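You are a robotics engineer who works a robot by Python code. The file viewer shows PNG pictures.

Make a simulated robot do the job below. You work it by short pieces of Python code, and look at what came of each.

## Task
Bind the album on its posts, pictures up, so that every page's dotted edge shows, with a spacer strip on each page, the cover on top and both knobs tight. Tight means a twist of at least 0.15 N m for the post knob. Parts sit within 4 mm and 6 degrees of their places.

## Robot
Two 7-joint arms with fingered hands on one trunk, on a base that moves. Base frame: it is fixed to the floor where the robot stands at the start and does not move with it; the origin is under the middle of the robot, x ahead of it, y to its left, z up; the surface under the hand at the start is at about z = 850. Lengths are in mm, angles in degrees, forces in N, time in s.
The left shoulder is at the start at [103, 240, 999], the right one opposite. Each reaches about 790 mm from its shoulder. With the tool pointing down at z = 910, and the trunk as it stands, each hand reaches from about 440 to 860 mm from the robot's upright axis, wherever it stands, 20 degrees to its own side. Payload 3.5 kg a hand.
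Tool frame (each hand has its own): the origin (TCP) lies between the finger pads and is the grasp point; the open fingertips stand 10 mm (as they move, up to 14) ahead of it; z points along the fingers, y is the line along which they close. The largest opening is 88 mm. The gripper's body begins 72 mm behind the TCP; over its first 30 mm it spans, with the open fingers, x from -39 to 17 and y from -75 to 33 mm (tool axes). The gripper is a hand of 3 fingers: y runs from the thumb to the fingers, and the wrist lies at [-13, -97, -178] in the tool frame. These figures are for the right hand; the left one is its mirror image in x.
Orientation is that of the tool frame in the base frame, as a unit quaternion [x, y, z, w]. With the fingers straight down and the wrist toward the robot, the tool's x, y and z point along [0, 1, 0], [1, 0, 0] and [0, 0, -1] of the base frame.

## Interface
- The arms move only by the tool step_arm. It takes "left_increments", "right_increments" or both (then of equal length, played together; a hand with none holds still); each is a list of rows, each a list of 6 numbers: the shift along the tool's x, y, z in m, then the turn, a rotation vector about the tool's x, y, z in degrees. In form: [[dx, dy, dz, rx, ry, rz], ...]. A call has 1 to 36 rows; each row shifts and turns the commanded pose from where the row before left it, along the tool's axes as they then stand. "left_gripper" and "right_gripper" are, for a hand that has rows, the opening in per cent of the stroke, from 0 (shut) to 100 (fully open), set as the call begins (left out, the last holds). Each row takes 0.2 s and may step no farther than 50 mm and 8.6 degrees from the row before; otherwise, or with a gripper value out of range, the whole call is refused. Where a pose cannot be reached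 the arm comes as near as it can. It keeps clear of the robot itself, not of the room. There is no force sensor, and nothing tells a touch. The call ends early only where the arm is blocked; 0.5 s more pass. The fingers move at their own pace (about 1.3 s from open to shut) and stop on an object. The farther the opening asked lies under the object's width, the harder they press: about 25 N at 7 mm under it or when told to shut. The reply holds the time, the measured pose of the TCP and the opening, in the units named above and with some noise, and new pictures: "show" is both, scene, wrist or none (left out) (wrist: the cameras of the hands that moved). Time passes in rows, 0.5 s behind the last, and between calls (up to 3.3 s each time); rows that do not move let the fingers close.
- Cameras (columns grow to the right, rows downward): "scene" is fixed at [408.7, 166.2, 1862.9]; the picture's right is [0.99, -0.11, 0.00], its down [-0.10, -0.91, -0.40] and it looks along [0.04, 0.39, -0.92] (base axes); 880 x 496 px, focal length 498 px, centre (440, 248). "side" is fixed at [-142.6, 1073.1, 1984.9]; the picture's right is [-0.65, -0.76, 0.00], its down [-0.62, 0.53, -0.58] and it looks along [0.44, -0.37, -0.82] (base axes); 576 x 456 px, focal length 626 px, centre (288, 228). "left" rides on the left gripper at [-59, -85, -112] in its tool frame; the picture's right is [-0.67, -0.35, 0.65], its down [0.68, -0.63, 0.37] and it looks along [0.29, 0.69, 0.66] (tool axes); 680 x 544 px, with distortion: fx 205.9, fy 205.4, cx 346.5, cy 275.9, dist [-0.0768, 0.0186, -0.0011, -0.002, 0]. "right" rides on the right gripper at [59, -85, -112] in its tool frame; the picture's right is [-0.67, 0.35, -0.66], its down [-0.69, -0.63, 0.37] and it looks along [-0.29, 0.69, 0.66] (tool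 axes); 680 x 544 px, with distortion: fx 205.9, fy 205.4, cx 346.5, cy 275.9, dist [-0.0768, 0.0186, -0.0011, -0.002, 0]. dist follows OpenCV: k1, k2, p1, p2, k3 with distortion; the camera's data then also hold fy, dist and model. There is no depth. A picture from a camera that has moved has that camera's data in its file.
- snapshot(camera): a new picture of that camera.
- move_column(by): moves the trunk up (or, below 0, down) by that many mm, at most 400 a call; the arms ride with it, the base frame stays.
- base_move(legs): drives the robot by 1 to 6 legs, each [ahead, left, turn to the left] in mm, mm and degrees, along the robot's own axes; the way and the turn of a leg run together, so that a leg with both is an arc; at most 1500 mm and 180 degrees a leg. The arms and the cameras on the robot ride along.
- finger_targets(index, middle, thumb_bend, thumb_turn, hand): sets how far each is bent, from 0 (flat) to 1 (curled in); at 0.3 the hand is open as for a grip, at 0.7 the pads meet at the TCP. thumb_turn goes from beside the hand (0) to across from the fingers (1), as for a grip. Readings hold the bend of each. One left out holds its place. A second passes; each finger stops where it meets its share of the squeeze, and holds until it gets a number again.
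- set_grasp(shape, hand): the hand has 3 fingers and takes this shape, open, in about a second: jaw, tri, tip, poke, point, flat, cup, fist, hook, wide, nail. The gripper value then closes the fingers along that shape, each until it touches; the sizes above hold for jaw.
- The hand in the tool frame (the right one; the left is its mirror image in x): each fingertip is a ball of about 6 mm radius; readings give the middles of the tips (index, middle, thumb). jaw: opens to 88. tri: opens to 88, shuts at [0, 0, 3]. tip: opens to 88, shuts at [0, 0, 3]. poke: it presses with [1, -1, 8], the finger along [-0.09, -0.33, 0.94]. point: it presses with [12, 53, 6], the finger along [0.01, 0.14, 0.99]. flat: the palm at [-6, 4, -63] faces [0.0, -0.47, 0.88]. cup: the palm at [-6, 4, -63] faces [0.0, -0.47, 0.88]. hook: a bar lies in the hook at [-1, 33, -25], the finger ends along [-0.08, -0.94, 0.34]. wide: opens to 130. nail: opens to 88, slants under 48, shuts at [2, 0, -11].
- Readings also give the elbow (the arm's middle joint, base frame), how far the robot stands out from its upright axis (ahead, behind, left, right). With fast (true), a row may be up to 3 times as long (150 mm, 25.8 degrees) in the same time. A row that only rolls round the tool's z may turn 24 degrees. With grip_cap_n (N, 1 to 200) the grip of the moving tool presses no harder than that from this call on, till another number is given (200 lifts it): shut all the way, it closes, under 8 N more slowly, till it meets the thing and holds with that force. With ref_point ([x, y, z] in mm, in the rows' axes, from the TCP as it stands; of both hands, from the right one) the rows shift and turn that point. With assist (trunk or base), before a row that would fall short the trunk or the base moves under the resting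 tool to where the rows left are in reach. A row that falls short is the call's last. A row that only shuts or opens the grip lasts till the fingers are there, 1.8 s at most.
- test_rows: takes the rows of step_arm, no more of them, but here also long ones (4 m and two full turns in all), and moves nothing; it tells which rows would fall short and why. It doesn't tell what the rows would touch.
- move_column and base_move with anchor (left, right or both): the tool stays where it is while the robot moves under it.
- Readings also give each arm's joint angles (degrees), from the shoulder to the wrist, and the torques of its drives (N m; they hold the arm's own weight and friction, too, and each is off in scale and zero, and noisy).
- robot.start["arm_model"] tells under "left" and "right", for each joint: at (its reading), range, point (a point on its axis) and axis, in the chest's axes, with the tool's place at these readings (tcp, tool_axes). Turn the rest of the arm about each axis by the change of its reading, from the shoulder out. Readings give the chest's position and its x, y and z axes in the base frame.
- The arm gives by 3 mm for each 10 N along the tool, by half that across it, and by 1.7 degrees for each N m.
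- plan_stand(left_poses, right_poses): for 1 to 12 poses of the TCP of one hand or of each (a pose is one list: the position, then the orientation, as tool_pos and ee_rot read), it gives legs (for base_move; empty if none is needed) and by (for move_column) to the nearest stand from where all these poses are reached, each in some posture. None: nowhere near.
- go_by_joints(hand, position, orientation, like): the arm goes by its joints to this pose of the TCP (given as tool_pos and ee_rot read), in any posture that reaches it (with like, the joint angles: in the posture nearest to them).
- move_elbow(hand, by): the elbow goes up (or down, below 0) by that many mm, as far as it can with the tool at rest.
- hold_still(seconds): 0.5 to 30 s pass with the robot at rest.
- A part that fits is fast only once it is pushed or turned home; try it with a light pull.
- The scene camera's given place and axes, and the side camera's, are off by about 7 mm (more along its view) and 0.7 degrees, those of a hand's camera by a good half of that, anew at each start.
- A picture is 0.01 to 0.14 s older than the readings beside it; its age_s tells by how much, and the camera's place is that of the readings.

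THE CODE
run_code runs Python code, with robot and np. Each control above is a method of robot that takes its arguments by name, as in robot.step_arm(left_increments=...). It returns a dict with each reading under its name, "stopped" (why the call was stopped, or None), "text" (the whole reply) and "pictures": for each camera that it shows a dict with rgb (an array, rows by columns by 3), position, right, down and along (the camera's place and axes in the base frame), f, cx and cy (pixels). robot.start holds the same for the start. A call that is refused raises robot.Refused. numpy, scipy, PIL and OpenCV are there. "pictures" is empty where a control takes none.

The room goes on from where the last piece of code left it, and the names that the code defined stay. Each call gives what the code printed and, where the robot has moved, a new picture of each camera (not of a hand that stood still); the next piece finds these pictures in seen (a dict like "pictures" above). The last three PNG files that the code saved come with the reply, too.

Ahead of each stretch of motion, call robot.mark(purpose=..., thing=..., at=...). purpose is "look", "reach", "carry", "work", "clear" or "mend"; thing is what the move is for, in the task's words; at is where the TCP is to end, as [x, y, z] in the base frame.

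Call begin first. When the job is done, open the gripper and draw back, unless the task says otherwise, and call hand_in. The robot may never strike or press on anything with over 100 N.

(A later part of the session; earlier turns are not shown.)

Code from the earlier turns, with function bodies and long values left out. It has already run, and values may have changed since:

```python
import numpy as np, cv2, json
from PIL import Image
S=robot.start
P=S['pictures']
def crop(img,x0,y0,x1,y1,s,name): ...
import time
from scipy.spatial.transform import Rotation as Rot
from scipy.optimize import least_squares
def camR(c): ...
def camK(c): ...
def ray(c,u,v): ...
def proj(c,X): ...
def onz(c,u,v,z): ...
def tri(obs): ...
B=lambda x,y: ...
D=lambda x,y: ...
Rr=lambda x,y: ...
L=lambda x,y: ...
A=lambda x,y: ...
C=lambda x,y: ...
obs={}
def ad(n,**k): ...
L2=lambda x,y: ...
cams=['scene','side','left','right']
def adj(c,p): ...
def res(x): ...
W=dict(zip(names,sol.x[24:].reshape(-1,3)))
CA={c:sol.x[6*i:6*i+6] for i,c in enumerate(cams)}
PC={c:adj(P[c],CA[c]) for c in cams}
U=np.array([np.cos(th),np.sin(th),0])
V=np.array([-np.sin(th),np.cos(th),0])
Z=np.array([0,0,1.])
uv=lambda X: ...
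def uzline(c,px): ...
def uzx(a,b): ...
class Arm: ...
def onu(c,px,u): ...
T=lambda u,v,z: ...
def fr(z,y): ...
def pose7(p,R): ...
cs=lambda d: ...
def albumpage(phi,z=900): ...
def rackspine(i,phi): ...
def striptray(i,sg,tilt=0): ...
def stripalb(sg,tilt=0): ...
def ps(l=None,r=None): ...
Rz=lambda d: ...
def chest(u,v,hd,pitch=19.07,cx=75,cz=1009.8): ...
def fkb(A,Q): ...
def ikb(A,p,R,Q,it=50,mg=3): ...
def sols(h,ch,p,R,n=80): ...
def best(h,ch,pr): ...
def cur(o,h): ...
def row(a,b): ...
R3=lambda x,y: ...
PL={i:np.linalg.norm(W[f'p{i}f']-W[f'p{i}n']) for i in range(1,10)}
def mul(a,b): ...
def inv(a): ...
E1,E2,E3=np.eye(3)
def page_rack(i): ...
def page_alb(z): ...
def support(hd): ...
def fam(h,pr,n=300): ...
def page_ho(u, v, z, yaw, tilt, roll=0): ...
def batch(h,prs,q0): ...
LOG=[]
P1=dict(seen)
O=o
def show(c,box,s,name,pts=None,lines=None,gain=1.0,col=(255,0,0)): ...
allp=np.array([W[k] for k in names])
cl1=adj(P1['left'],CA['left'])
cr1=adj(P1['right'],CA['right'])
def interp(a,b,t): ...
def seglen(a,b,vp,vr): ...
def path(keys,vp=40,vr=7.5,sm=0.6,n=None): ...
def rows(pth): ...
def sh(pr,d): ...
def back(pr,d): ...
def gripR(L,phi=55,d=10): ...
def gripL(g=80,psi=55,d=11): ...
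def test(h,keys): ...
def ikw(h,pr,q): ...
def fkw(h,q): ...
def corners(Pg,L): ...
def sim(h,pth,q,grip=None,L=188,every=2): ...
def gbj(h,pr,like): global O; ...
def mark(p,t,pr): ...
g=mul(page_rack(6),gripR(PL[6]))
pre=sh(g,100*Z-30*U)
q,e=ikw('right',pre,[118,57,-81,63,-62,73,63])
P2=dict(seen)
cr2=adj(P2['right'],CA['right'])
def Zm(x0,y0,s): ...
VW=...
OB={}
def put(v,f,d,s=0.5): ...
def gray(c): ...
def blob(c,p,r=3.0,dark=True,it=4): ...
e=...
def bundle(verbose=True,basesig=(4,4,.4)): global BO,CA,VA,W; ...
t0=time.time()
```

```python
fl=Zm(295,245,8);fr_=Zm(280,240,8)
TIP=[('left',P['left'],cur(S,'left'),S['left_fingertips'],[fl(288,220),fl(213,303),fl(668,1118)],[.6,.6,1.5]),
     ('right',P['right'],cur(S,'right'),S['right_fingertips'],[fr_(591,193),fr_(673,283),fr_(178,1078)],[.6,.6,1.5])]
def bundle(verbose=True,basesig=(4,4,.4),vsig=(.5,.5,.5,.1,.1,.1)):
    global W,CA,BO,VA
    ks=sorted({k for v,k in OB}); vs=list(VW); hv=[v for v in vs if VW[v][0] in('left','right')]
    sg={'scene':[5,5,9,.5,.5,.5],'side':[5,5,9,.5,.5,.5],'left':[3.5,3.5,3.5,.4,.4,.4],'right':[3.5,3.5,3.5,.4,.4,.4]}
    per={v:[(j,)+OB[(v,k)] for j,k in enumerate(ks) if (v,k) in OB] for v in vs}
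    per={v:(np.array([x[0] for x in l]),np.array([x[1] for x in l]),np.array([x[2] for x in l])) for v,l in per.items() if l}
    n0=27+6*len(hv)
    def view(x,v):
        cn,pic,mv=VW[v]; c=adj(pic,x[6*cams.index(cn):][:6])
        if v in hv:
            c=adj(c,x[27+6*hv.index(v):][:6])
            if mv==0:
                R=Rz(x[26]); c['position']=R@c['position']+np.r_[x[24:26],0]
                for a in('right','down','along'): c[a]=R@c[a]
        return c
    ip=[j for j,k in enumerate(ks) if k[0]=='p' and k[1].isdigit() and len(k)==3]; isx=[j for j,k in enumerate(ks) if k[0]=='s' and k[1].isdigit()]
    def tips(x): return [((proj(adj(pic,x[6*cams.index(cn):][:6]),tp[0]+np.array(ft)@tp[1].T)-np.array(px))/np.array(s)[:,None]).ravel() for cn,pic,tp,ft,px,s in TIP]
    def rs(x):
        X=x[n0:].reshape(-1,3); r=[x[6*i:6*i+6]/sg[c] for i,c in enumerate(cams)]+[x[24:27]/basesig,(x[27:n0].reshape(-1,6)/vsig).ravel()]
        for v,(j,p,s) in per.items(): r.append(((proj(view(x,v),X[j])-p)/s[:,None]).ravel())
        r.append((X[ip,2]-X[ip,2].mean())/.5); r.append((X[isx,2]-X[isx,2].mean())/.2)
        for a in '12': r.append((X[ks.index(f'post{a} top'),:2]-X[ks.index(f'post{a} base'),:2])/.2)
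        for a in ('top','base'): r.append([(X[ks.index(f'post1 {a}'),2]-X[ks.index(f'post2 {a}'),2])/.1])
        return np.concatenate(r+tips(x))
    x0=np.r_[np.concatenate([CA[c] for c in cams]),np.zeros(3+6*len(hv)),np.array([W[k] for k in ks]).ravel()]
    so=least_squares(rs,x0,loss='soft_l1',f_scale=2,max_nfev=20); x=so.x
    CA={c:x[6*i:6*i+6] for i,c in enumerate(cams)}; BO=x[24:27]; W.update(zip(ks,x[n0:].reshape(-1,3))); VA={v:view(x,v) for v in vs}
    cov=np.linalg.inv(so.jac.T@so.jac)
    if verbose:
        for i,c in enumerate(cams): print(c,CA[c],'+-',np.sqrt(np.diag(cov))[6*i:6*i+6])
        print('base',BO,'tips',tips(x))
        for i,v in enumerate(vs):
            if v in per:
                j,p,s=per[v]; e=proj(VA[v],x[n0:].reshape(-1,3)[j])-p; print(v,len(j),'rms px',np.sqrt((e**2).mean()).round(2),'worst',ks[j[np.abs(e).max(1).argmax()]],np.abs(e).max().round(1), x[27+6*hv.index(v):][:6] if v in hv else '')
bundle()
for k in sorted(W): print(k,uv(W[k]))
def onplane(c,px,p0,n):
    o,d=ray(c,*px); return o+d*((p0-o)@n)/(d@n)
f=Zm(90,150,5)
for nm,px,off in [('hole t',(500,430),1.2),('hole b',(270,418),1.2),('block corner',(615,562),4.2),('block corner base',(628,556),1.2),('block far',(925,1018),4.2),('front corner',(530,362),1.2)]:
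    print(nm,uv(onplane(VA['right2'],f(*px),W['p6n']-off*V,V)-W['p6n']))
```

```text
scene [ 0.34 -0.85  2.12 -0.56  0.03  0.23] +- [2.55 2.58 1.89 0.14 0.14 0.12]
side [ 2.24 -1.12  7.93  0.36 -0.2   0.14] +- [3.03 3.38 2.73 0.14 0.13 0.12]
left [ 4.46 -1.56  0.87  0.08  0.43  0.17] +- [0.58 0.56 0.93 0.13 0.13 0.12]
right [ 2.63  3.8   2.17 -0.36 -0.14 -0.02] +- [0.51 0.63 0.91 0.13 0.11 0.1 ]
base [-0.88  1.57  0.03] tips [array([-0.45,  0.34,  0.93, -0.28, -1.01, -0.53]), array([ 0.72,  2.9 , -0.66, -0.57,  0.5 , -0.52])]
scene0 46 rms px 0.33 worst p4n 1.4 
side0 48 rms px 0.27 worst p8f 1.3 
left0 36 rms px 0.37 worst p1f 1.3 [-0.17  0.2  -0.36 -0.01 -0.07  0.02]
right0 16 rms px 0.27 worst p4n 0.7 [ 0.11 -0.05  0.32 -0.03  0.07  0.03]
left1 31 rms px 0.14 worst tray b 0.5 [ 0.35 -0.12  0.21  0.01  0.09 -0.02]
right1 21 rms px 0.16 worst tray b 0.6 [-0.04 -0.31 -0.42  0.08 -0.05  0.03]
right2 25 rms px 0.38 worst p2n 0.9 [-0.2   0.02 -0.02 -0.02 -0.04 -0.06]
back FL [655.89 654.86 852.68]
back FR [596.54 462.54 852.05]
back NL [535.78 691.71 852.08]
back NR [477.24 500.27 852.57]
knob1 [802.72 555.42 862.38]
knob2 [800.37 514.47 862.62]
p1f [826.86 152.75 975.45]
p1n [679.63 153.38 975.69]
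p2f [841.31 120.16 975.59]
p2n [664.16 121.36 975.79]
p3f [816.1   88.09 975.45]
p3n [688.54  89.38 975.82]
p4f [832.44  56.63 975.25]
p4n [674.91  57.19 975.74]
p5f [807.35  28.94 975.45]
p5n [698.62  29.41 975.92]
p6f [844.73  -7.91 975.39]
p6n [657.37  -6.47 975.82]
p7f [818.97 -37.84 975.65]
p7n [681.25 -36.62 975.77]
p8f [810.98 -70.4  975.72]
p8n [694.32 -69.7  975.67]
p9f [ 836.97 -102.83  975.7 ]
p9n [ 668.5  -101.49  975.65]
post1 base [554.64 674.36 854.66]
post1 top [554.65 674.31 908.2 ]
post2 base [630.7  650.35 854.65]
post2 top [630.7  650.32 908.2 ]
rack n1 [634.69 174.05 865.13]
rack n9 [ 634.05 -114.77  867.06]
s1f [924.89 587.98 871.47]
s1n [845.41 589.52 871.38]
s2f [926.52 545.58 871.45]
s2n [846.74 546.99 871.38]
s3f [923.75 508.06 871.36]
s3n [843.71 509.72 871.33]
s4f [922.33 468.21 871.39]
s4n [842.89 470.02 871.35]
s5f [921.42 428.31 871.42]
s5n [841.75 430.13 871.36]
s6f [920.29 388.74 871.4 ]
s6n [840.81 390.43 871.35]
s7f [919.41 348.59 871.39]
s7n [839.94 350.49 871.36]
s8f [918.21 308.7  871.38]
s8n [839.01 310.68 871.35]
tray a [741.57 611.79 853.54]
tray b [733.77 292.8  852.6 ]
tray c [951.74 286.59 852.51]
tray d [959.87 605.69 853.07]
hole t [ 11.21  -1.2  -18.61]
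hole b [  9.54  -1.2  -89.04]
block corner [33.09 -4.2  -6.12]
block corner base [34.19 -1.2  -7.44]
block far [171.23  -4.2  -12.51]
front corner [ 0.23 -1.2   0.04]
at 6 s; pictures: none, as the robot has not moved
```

```python
def mv(show=None,lg=None,rg=None,left=None,right=None,cap=None,**kw):
    """left/right: lists of key poses (base frame); starts from the measured pose"""
    global O
    pk={k:kw.pop(k) for k in ('vp','vr','sm','n') if k in kw}
    pp={h:path([cur(O,h)]+k,**pk) for h,k in (('left',left),('right',right)) if k is not None}
    N=max(len(p) for p in pp.values())-1
    pp={h:path([cur(O,h)]+k,**{**pk,'n':N}) for h,k in (('left',left),('right',right)) if k is not None}
    rr={h:rows(p) for h,p in pp.items()}
    for s0 in range(0,N,36):
        a={h+'_increments':r[s0:s0+36] for h,r in rr.items()}
        if s0==0:
            if lg is not None:a['left_gripper']=lg
            if rg is not None:a['right_gripper']=rg
            if cap:a['grip_cap_n']=cap
        if show and s0+36>=N:a['show']=show
        O=robot.step_arm(**a,**kw)
        if O['stopped']: print('STOPPED',O['stopped']); break
    for h,p in pp.items():
        c=cur(O,h); print(f't={O["t"]} {h} rows {N} err',uv(c[0]-p[-1][0]),np.degrees(Rot.from_matrix(p[-1][1].T@c[1]).as_rotvec()),'open',O[h+'_opening'],'q',O[h+'_joint angles'])
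    if 'short' in O['text']: print([l for l in O['text'].split('\n') if 'short' in l])
    return O
def page_rack(i):
    R=np.stack([U,Z,-V],1); p=(W[f'p{i}n']+W[f'p{i}f'])/2; p[2]=975.6
    return p-PL[i]/2*U-60*Z,R
PL={6:188,2:178,9:168,4:158,1:148,7:138,3:128,8:118,5:108}
def gripR(L,phi=55,d=16,off=1.2):
    c,s=cs(phi); return np.array([L/2+5,60-d,off]),fr(c*E1-s*E2,-E3)
g=mul(page_rack(6),gripR(188)); print(uv(g[0]))
mark('reach','longest page',g)
mv(right=[sh(g,36*Z-8*U)],rg=19,vp=15,n=7); print(O['right_fingertips'],O['right_bend'])
```

```text
[756.05  -8.39 959.6 ]
t=8.4 right rows 7 err [ 0.13  0.78 -0.9 ] [-0.16  0.15 -0.02] open 16.6 q [116.6, 59.1, -78.9, 64.8, -64.0, 73.6, 63.9]
[[5.3, 12.0, 3.0], [-9.6, 12.9, 2.7], [-0.1, -13.6, 2.6]] [0.65, 0.64, 0.63, 1.0]
at 8 s; pictures: scene, right, side
```

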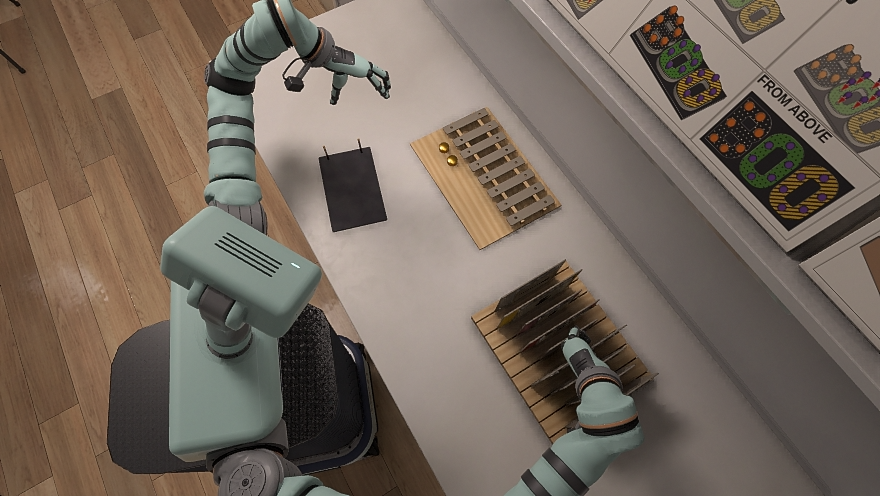

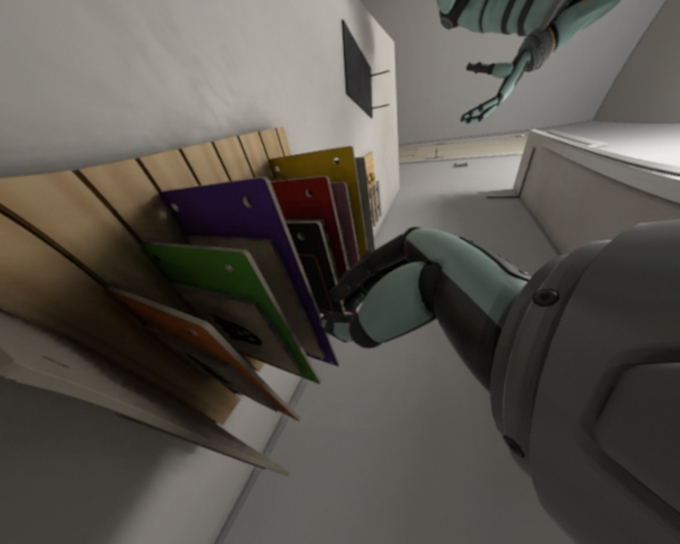

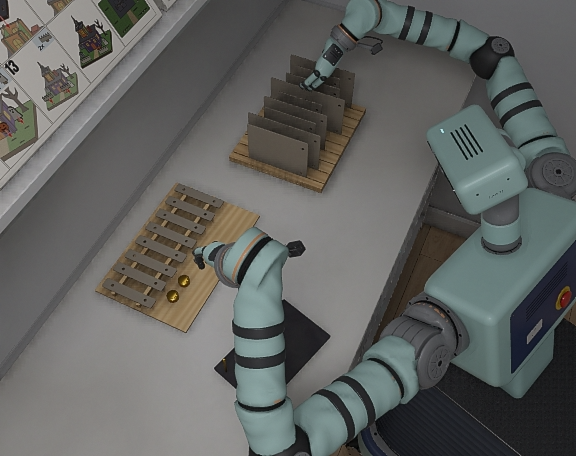

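```python
def hc(h,pics=None): return adj((pics or seen)[h],CA[h])
LOG.append(('hov6',{'right':seen['right']}))
c=hc('right'); tp=cur(O,'right'); allp=np.array([W[k] for k in W])
tips=tp[0]+np.array(O['right_fingertips'])@tp[1].T
grid=[tp[0]+np.array([[0,y,z] for z in np.linspace(-80,10,10)])@tp[1].T for y in (-40,-30,-20,-10,0,10,20,30,40)]+[tp[0]+np.array([[0,y,z] for y in np.linspace(-40,40,9)])@tp[1].T for z in (-80,-60,-40,-20,0)]
show(c,(300,215,460,365),8,'a.png',tips,gain=2,lines=grid)
show(c,(130,135,390,400),5,'b.png',allp,gain=1.8)
```

```text
at 8 s; pictures: a.png, b.png
```

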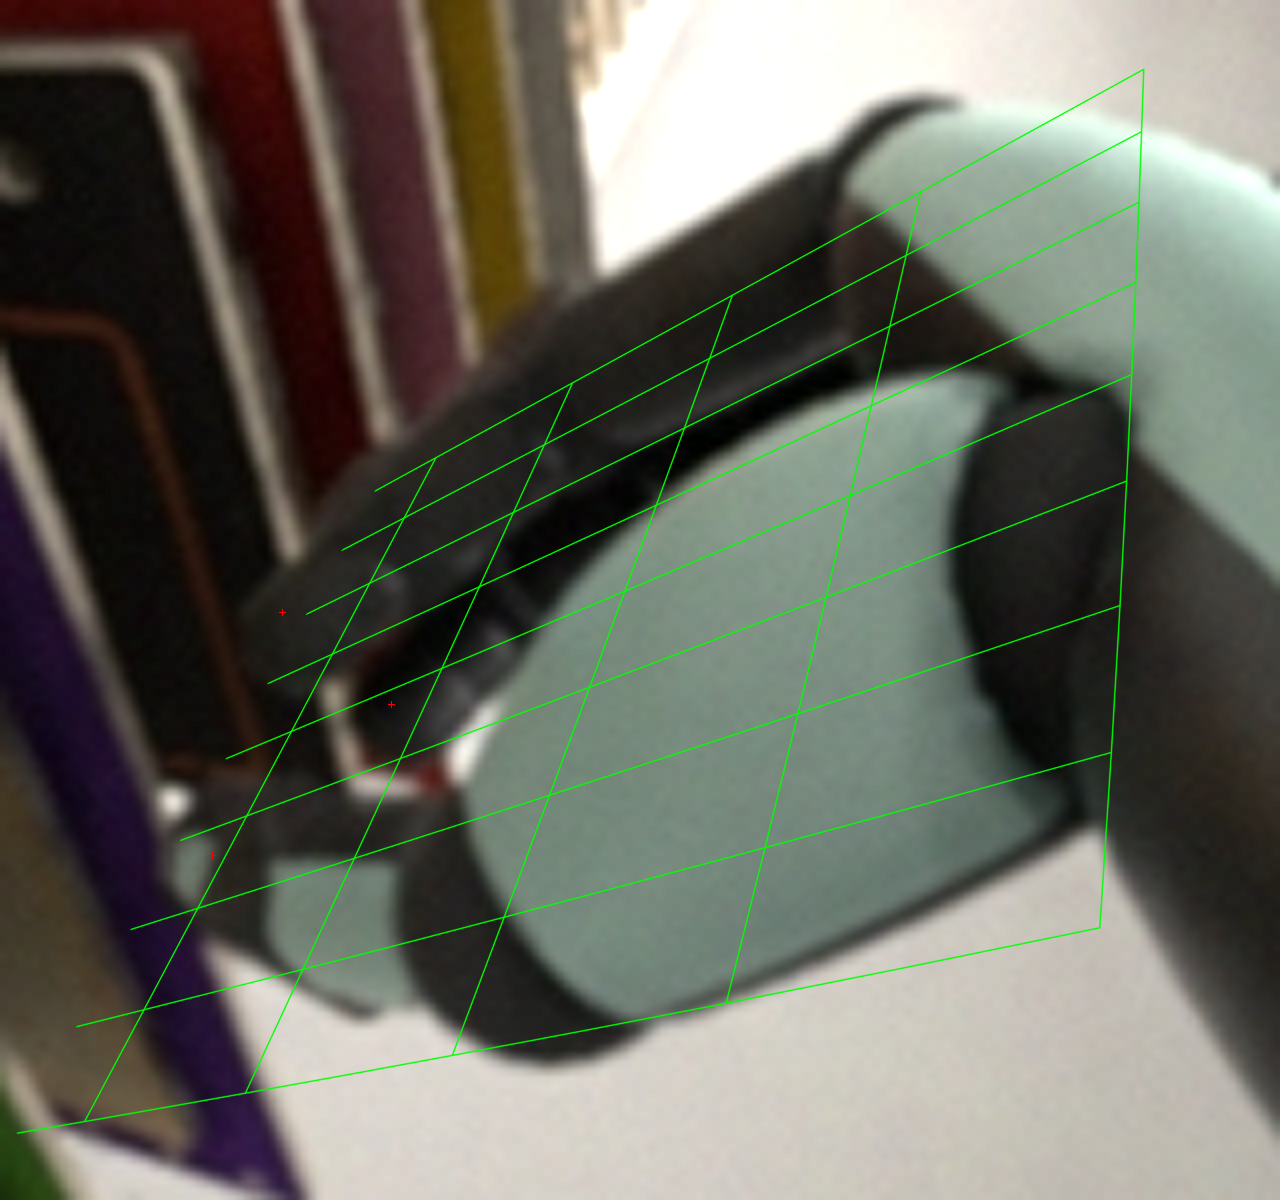

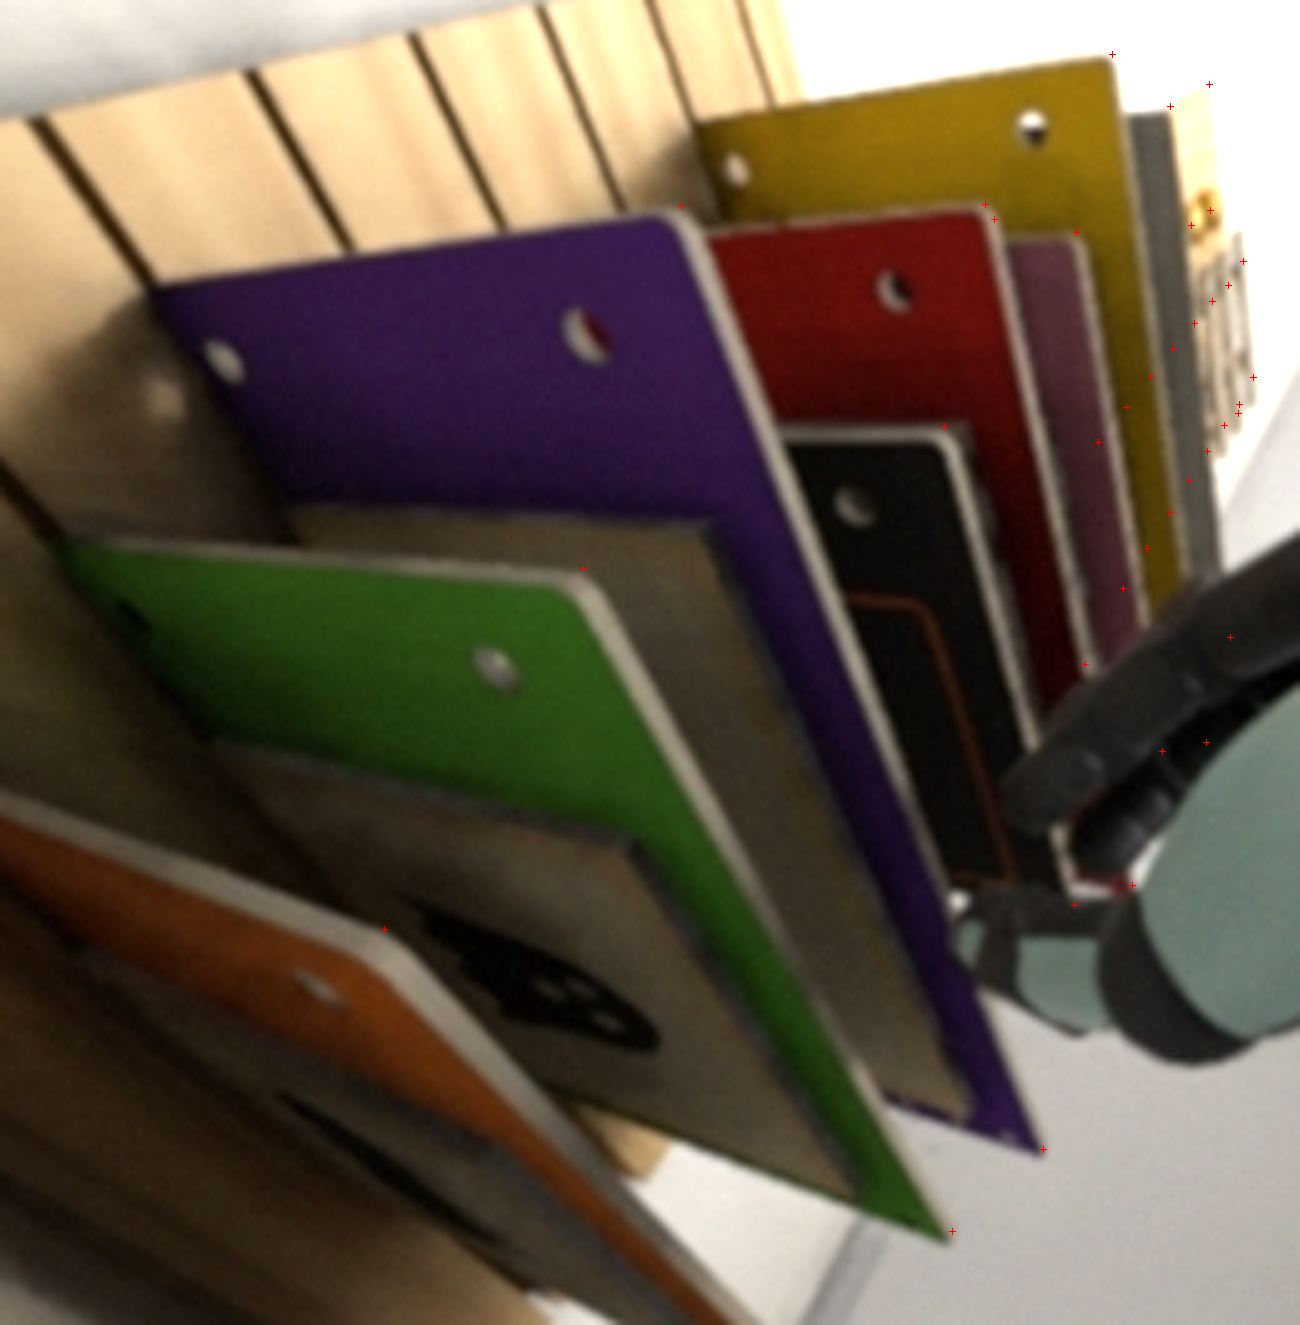

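```python
VW['right3']=('right',seen['right'],1)
f2=Zm(90,150,5);f3=Zm(130,135,5); c2=VA['right2']
for nm,a,b in [('h6t',(500,430),(588,336)),('h6b',(270,418),(224,362)),('blk6',(615,562),(703,535)),('blk6 base',(628,553),(715,521)),('front6',(528,362),(670,216)),('back6',(545,350),(688,204)),('blk6far',(925,1018),(968,1115)),
  ('h7t',(426,677),(496,668)),('blk7',(545,800),(632,848)),('front7',(452,630),(568,587)),('back7',(467,620),(594,573)),('h4t',(817,347),(896,290)),('h2t',(972,188),(1032,128)),('h2b',(752,209),(736,171)),('h5t',(778,524),(854,506))]:
    X,r=tri([(c2,*f2(*a)),(c,*f3(*b))]); print(nm,uv(X),r)
```

```text
h6t [669.36  -6.82 955.51] [0.27 0.27]
h6b [669.84  -2.86 872.75] [0.19 0.19]
blk6 [696.96  -4.31 956.73] [0.67 0.67]
blk6 base [696.77  -1.5  956.83] [0.41 0.41]
front6 [657.93  -7.21 974.61] [0.14 0.14]
back6 [657.63  -4.13 974.64] [0.15 0.15]
blk6far [829.3  -11.15 963.14] [0.7 0.7]
h7t [693.96 -37.58 954.84] [0.48 0.48]
blk7 [718.3  -39.46 962.28] [0.94 0.94]
front7 [683.54 -36.23 971.75] [0.31 0.31]
back7 [682.52 -34.97 974.69] [0.39 0.39]
h4t [686.23  56.22 956.26] [0.36 0.36]
h2t [674.6  117.94 957.67] [0.28 0.28]
h2b [675.65 124.36 875.82] [0.41 0.41]
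h5t [711.22  28.23 955.72] [0.54 0.54]
at 8 s; pictures: none, as the robot has not moved
```

```python
def rect(c,Pg,x0,x1,y0,y1,s,zz=0,gain=1.):
    xs,ys=np.meshgrid(np.arange(x0,x1,1/s),np.arange(y1,y0,-1/s))
    X=Pg[0]+np.stack([xs,ys,0*xs+zz],-1).reshape(-1,3)@Pg[1].T; p=proj(c,X).reshape(xs.shape+(2,)).astype(np.float32)
    im=cv2.remap(c['rgb'],p[...,0],p[...,1],cv2.INTER_CUBIC); return np.clip(im*float(gain),0,255).astype(np.uint8)
def gridon(im,x0,x1,y0,y1,s,st=10):
    im=im.copy()
    for x in range(int(np.ceil(x0/st))*st,int(x1)+1,st):
        for y in range(int(np.ceil(y0/st))*st,int(y1)+1,st):
            cv2.drawMarker(im,(int(round((x-x0)*s)),int(round((y1-y)*s))),(255,0,0) if x and y else (0,255,0),cv2.MARKER_CROSS,5,1)
    return im
tl=np.radians(2.3); Rp=np.stack([U,np.cos(tl)*Z-np.sin(tl)*V,-np.cos(tl)*V-np.sin(tl)*Z],1)
Pg=(T(657.5,-5.3,915.4),Rp)
Image.fromarray(gridon(rect(c,Pg,-10,200,-70,70,7,gain=2),-10,200,-70,70,7)).save('a.png')
```

```text
at 8 s; pictures: a.png
```

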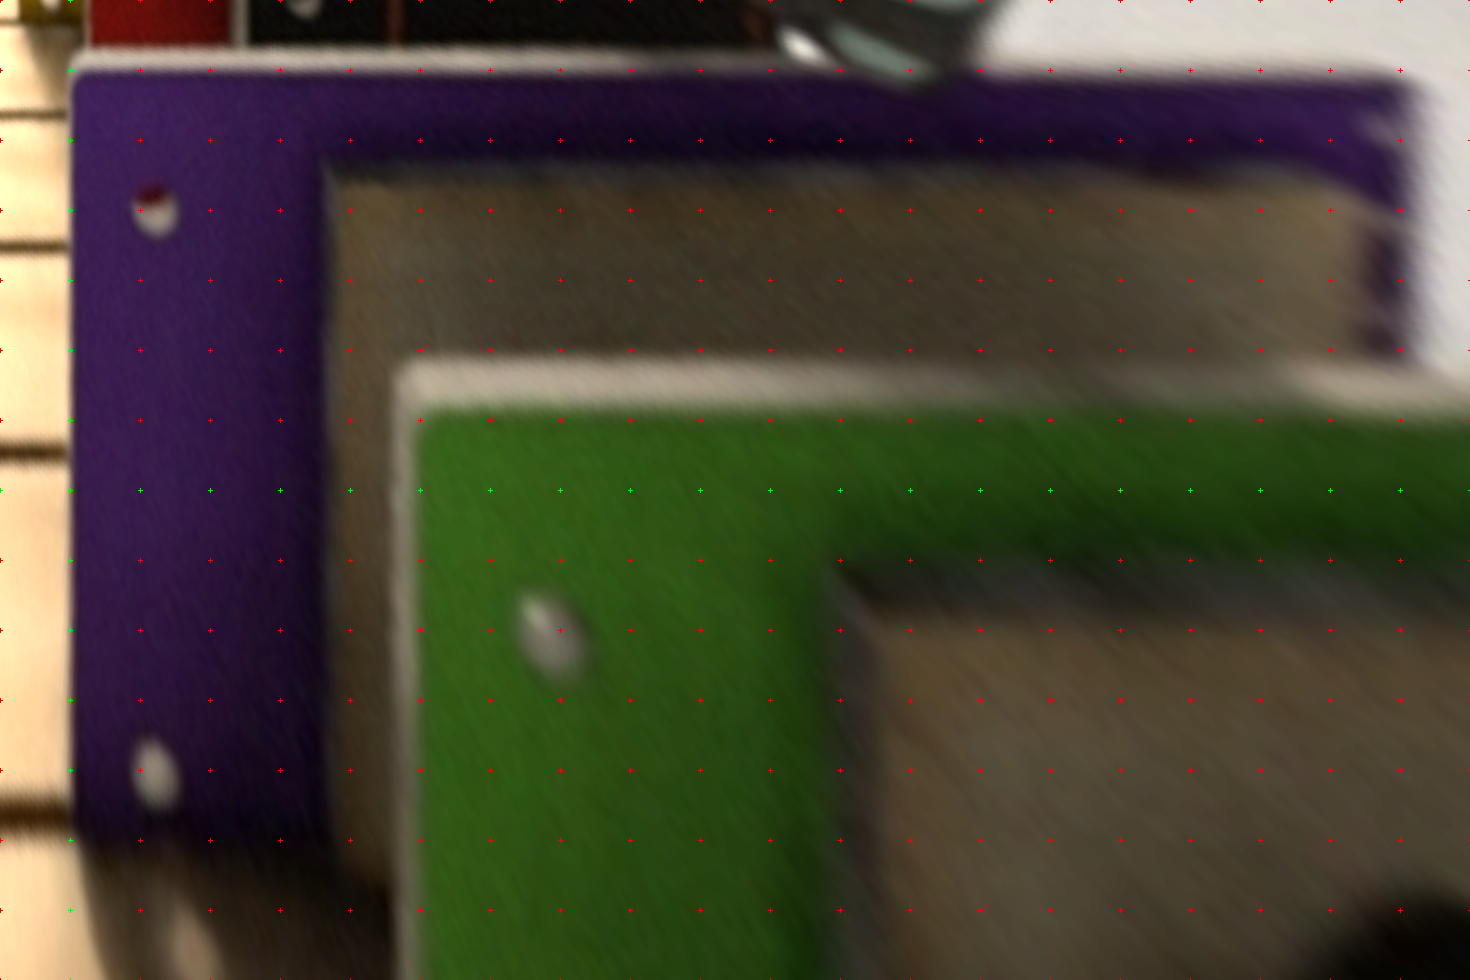

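```python
def page_rack(i,lean=2.0):
    tl=np.radians(lean); R=np.stack([U,np.cos(tl)*Z-np.sin(tl)*V,-np.cos(tl)*V-np.sin(tl)*Z],1)
    p=(W[f'p{i}n']+W[f'p{i}f'])/2; p[2]=975.5
    return p-PL[i]/2*U-60*R[:,1],R
def gripR(L,phi=72,d=4.6,off=0.):
    c,s=cs(phi); return np.array([L/2+5,60-d,off]),fr(c*E1-s*E2,-E3)
def jpath(h,q0,q1,n=8): return [fkw(h,np.array(q0)+(np.array(q1)-np.array(q0))*t)[0] for t in np.linspace(0,1,n+1)[1:-1]]
def gripL(g=80,psi=55,d=14.5,off=1.5):
    c,s=cs(psi); return np.array([g,-60+d,off]),fr(s*E1+c*E2,-E3)
ch=(np.array(O['chest position']),np.array(O['chest axes']).T)
Pr=page_rack(6,0); Pr=(Pr[0]+1.2*V,Pr[1]); GR=gripR(188); g=mul(Pr,GR); print(uv(g[0]))
up=sh(g,135*Z-75*U)
q1,e=ikw('right',g,O['right_joint angles']);print(q1,e)
q2,e=ikw('right',up,q1);print(q2,e)
for ho in [(590,420,1130,-105,52,-82),(600,420,1130,-100,60,-85),(600,430,1120,-95,70,-90),(600,430,1130,-110,60,-90)]:
    HO=page_ho(*ho)
    q3,e=ikw('right',mul(HO,GR),[126,37,-58,104,-88,81,-72.]); qL,eL=ikw('left',mul(HO,gripL(80)),[7,106,55,112,-68,125,-130]); print(ho,q3.round(),round(e,1),qL.round(),round(eL,1),np.array([uv(x) for x in corners(HO,188)]).min(0))
HO=page_ho(600,420,1130,-100,60,-85)
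q3,e=ikw('right',mul(HO,GR),[126,37,-58,104,-88,81,-72.])
keys=[g,sh(g,25*Z),sh(g,100*Z-30*U),up]+jpath('right',q2,q3)+[mul(HO,GR)]
test('right',keys)
sim('right',path(keys),q1,GR,every=3);
```

```text
[756.05  -5.99 970.9 ]
[120.39  40.95 -88.1   32.72 -67.04 100.87  51.19] 0.11407326122496794
[134.26  54.45 -88.42  48.03 -68.84 109.29  59.76] 0.031404944537143986
(590, 420, 1130, -105, 52, -82) [123.  42. -56. 118. -99.  68. -44.] 0.0 [   6.  103.   53.  113.  -74.  120. -136.] 0.0 [ 432.5   360.91 1010.24]
(600, 420, 1130, -100, 60, -85) [119.  40. -53. 113. -91.  70. -50.] 0.3 [   4.  107.   52.  109.  -72.  125. -135.] 0.0 [ 431.51  360.35 1033.74]
(600, 430, 1120, -95, 70, -90) [117.  37. -52. 110. -86.  70. -48.] 0.0 [   3.  109.   50.  106.  -72.  133. -137.] 0.1 [ 418.78  370.23 1055.7 ]
(600, 430, 1130, -110, 60, -90) [ 128.   38.  -59.  119. -107.   64.  -17.] 0.1 [   2.  114.   47.   99.  -80.  139. -165.] 0.1 [ 426.48  373.62 1036.  ]
every row is in reach
0 [120.  41. -88.  33. -67. 101.  51.] e=0.1 tcp[756.  -6. 971.] elb[ 433.  -64. 1094.] wr[ 713. -103. 1144.] n[-0. -1.  0.] min[657.  -6. 856.]
3 [129.  44. -90.  32. -69. 111.  51.] e=0.1 tcp[ 728.   -6. 1060.] elb[ 416.  -60. 1141.] wr[ 685. -103. 1233.] n[-0. -1. -0.] min[629.  -6. 945.]
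6 [134.  54. -88.  52. -69. 107.  54.] e=0.0 tcp[ 686.   12. 1098.] elb[ 376.  -94. 1167.] wr[ 642.  -81. 1273.] n[ 0.1 -1.   0.1] min[588.  -8. 976.]
9 [133.  52. -85.  59. -70. 101.  41.] e=0.0 tcp[ 696.   55. 1082.] elb[ 382.  -89. 1163.] wr[ 647.  -32. 1259.] n[ 0.4 -0.9  0.2] min[609.  -2. 950.]
12 [132.  51. -82.  67. -71.  96.  28.] e=0.0 tcp[ 699.  102. 1071.] elb[ 388.  -85. 1160.] wr[ 643.   15. 1246.] n[ 0.6 -0.7  0.4] min[635.  23. 941.]
15 [131.  50. -79.  74. -73.  91.  15.] e=0.0 tcp[ 694.  151. 1065.] elb[ 393.  -81. 1157.] wr[ 632.   59. 1234.] n[ 0.7 -0.4  0.6] min[663.  62. 946.]
18 [130.  48. -76.  81. -74.  85.   3.] e=0.0 tcp[ 680.  200. 1063.] elb[ 398.  -77. 1153.] wr[ 614.   98. 1225.] n[ 0.6 -0.2  0.7] min[669. 105. 964.]
21 [129.  47. -73.  89. -76.  80.  -9.] e=0.0 tcp[ 656.  249. 1064.] elb[ 402.  -75. 1149.] wr[ 591.  132. 1217.] n[0.5 0.  0.9] min[613. 160. 993.]
24 [128.  46. -70.  96. -78.  74. -21.] e=0.0 tcp[ 622.  293. 1069.] elb[ 406.  -72. 1145.] wr[ 562.  160. 1210.] n[0.2 0.2 1. ] min[ 556.  221. 1031.]
27 [127.  46. -66. 103. -80.  69. -33.] e=0.0 tcp[ 580.  330. 1074.] elb[ 409.  -71. 1141.] wr[ 530.  182. 1204.] n[-0.1  0.2  1. ] min[ 500.  282. 1041.]
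30 [126.  45. -63. 110. -82.  64. -45.] e=0.0 tcp[ 533.  359. 1080.] elb[ 412.  -70. 1136.] wr[ 497.  198. 1198.] n[-0.4  0.2  0.9] min[ 451.  336. 1038.]
32 [125.  44. -61. 113. -83.  61. -50.] e=0.1 tcp[ 509.  371. 1083.] elb[ 414.  -68. 1135.] wr[ 481.  205. 1196.] n[-0.5  0.1  0.9] min[ 432.  360. 1034.]
at 8 s; pictures: scene, side
```

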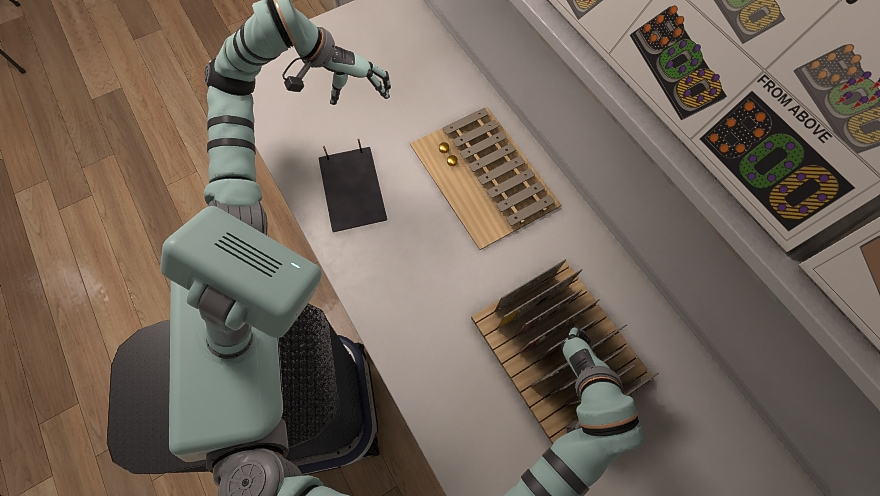

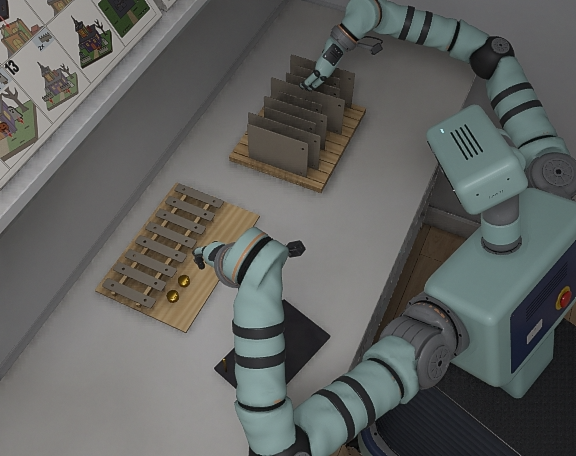

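```python
GR=gripR(188,68); g=mul(Pr,GR)
mark('reach','longest page',g)
mv(right=[sh(g,16*Z),g],vp=8,vr=5)
c_=cur(O,'right'); print(uv(c_[0]),uv(g[0]))
```

```text
t=9.9 right rows 6 err [0.44 0.35 2.1 ] [ 0.08 -0.19  0.03] open 16.7 q [119.2, 47.8, -84.6, 45.2, -66.0, 91.5, 57.2]
[756.5   -5.64 973.  ] [756.05  -5.99 970.9 ]
at 10 s; pictures: scene, right, side
```

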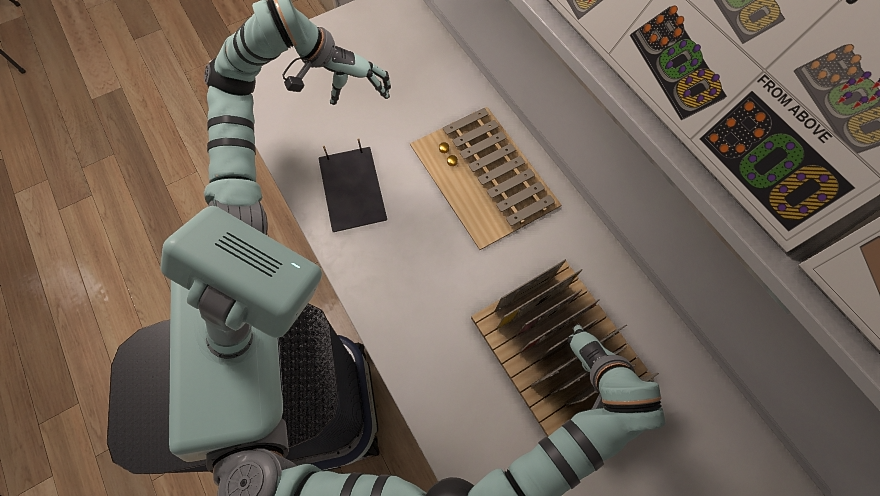

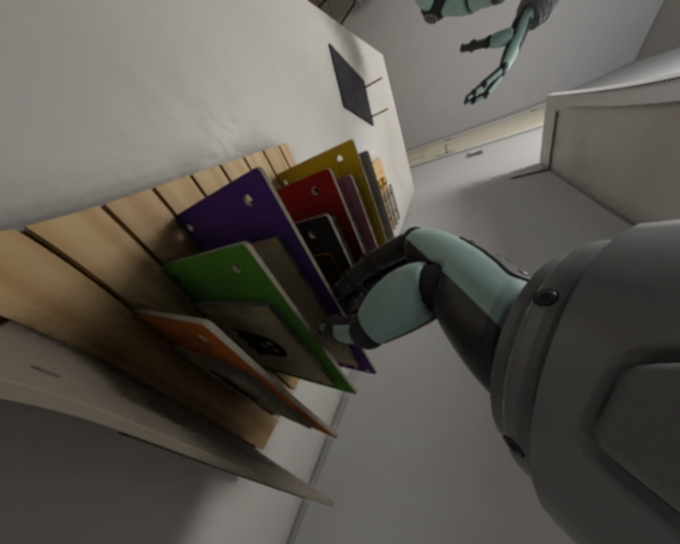

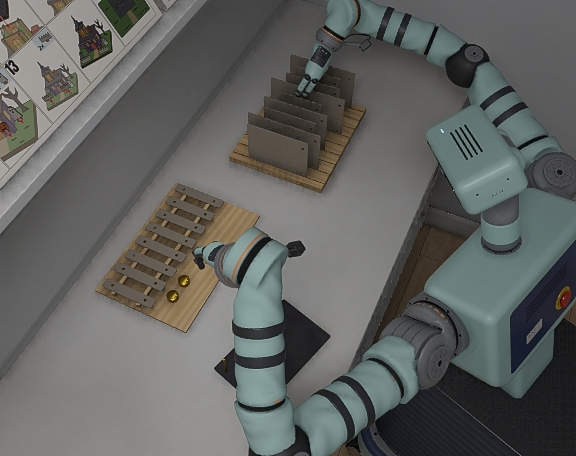

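```python
c=hc('right'); tp=cur(O,'right'); tips=tp[0]+np.array(O['right_fingertips'])@tp[1].T
print([uv(t) for t in tips])
show(c,(200,170,420,400),6,'a.png',np.r_[tips,allp],gain=2)
```

```text
[array([752.99,   7.86, 968.63]), array([765.91,   8.65, 972.71]), array([757.2 , -20.64, 971.26])]
at 10 s; pictures: a.png
```

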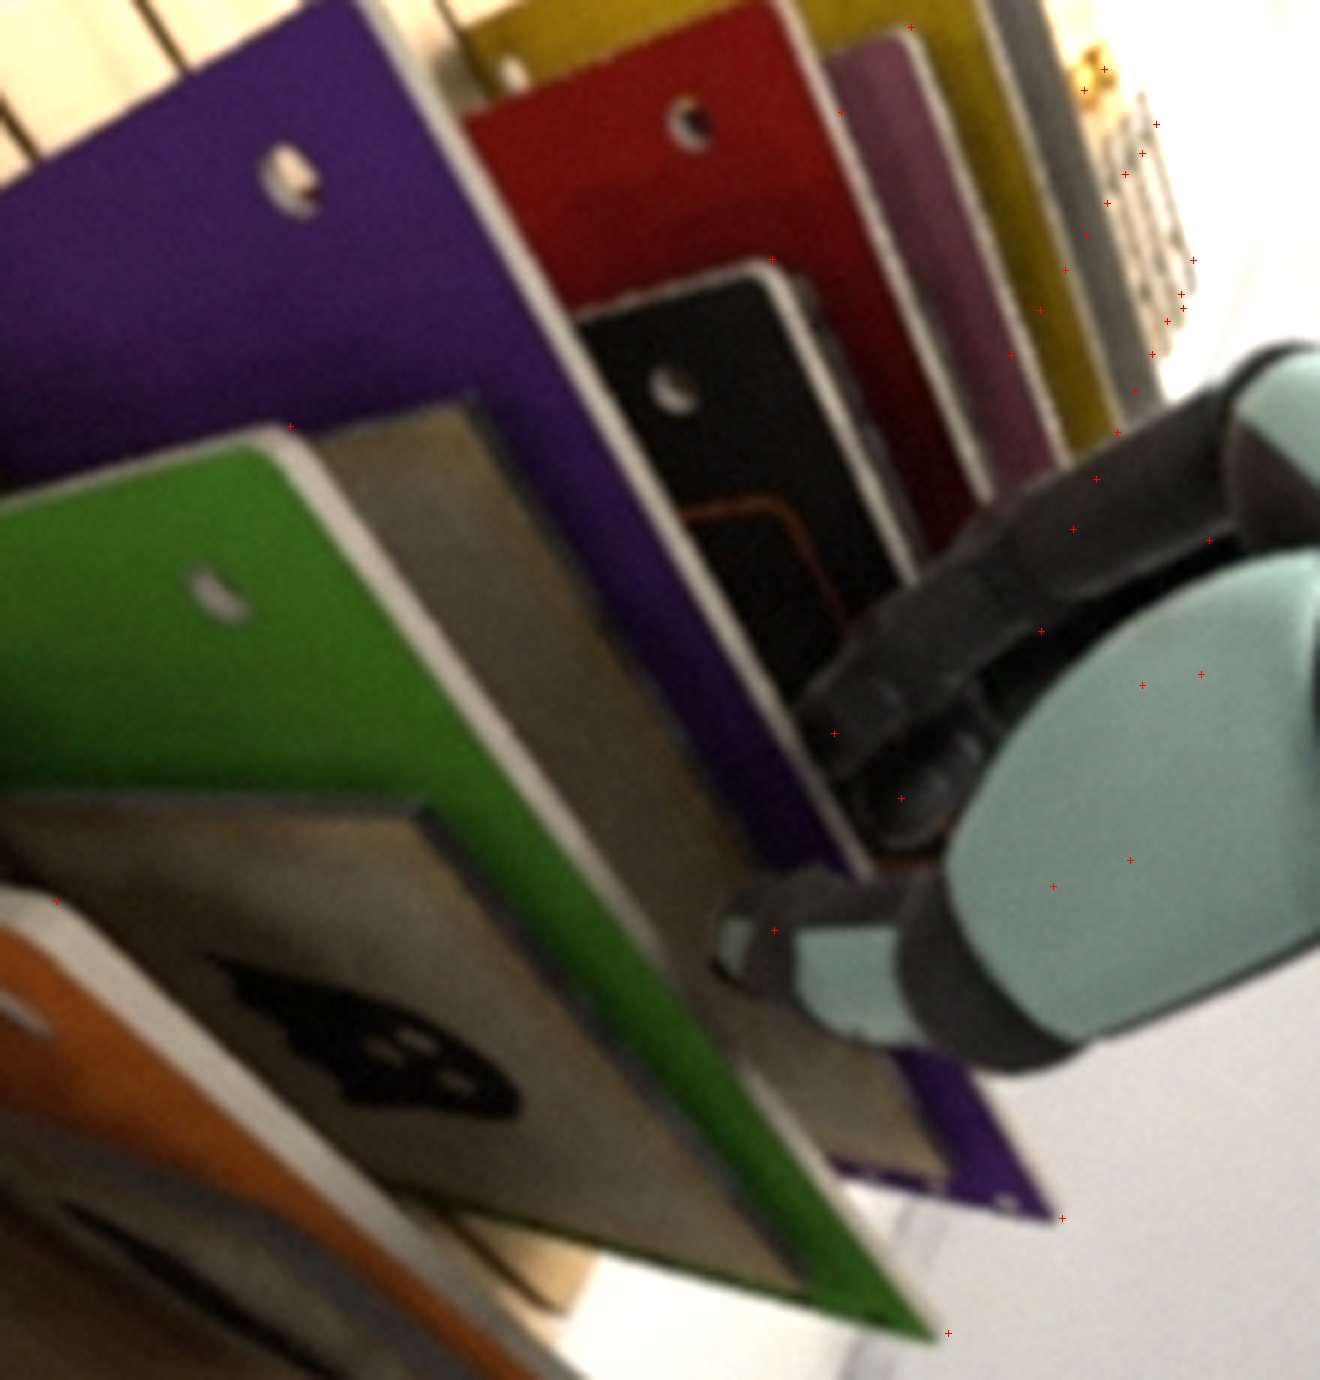

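```python
print(O['right_fingertips'])
def nudge(h,d,n=2,grip=None,rot=None,wait=0,**kw):
    global O
    a=cur(O,h); b=(a[0]+np.array(d,float),a[1] if rot is None else Rot.from_rotvec(np.radians(rot)).as_matrix()@a[1])
    r=rows([interp(a,b,t) for t in np.linspace(0,1,n+1)])+[[0]*6]*wait
    k={h+'_increments':r}
    if grip is not None:k[h+'_gripper']=grip
    O=robot.step_arm(**k,**kw); c=cur(O,h)
    print(f't={O["t"]}',O['stopped'],'moved',uv(c[0]-a[0]),'at',uv(c[0]),'open',O[h+'_opening'],O[h+'_fingertips']); return O
def grip(h,v,**kw):
    global O
    O=robot.step_arm(**{h+'_increments':[[0]*6],h+'_gripper':v},**kw); print(f't={O["t"]}',O['stopped'],uv(cur(O,h)[0]),'open',O[h+'_opening'],O[h+'_fingertips'],O[h+'_bend']); return O
nudge('right',-3.2*Z)
grip('right',0)
```

```text
[[4.9, 13.5, 2.7], [-8.6, 14.3, 3.8], [0.0, -15.0, 1.9]]
t=10.7 None moved [-0.21 -0.45 -4.1 ] at [756.28  -6.09 968.9 ] open 16.7 [[4.9, 13.5, 2.7], [-8.6, 14.3, 3.8], [0.0, -15.0, 1.9]]
t=12.2 None [756.5   -5.64 969.3 ] open 0.0 [[6.2, 2.8, 3.1], [-6.3, 3.9, 3.1], [1.2, -6.1, 2.7]] [0.71, 0.71, 0.69, 1.0]
at 12 s; pictures: scene, right, side
```

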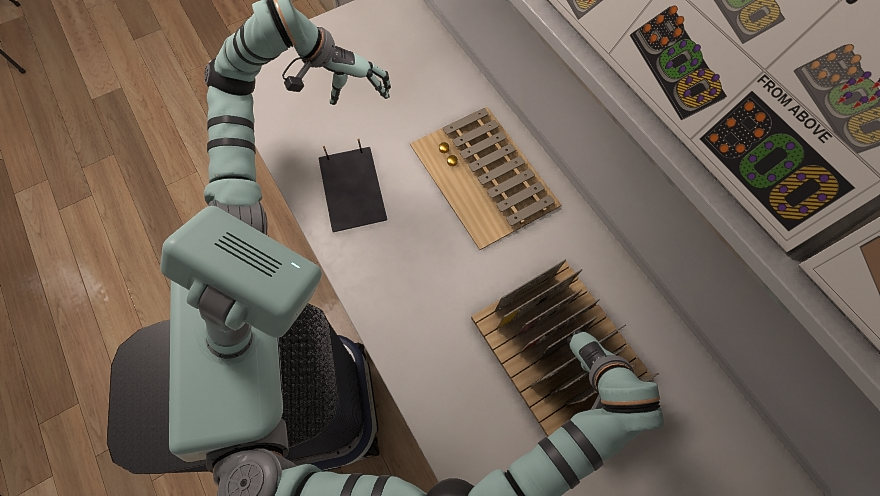

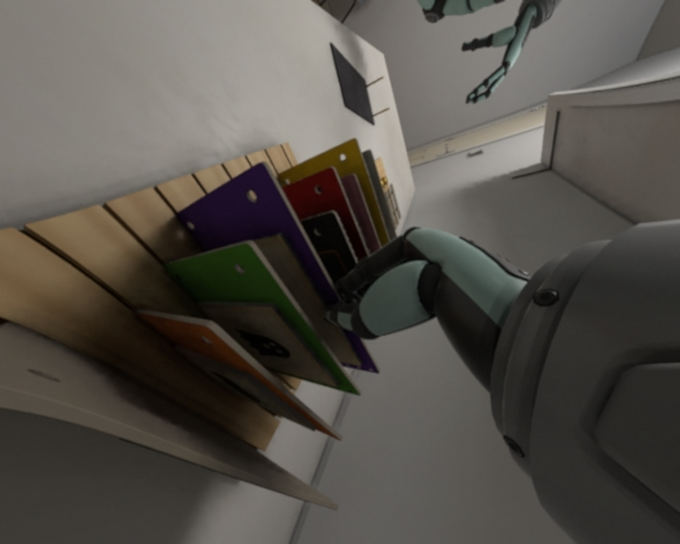

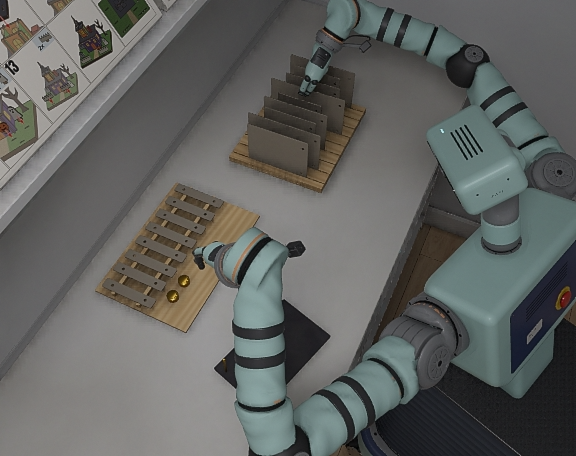

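```python
c=hc('right'); tp=cur(O,'right'); tips=tp[0]+np.array(O['right_fingertips'])@tp[1].T
print([uv(t) for t in tips]); print(O['right_joint torques'])
ims=[robot.snapshot(camera='right')['pictures']['right']['rgb'].astype(float) for _ in range(4)]
c['rgb']=(255*(np.mean(ims,0)/255)**0.6).astype(np.uint8)
show(c,(290,260,400,380),11,'a.png',tips,gain=1.6)
show(c,(200,150,420,400),5,'b.png',allp,gain=1.3)
```

```text
[array([751.93,  -2.84, 964.08]), array([763.5 ,  -1.74, 968.8 ]), array([756.4 , -11.74, 966.35])]
[21.65, 5.23, 2.36, -0.56, 0.45, 0.0, 0.12]
at 12 s; pictures: a.png, b.png
```

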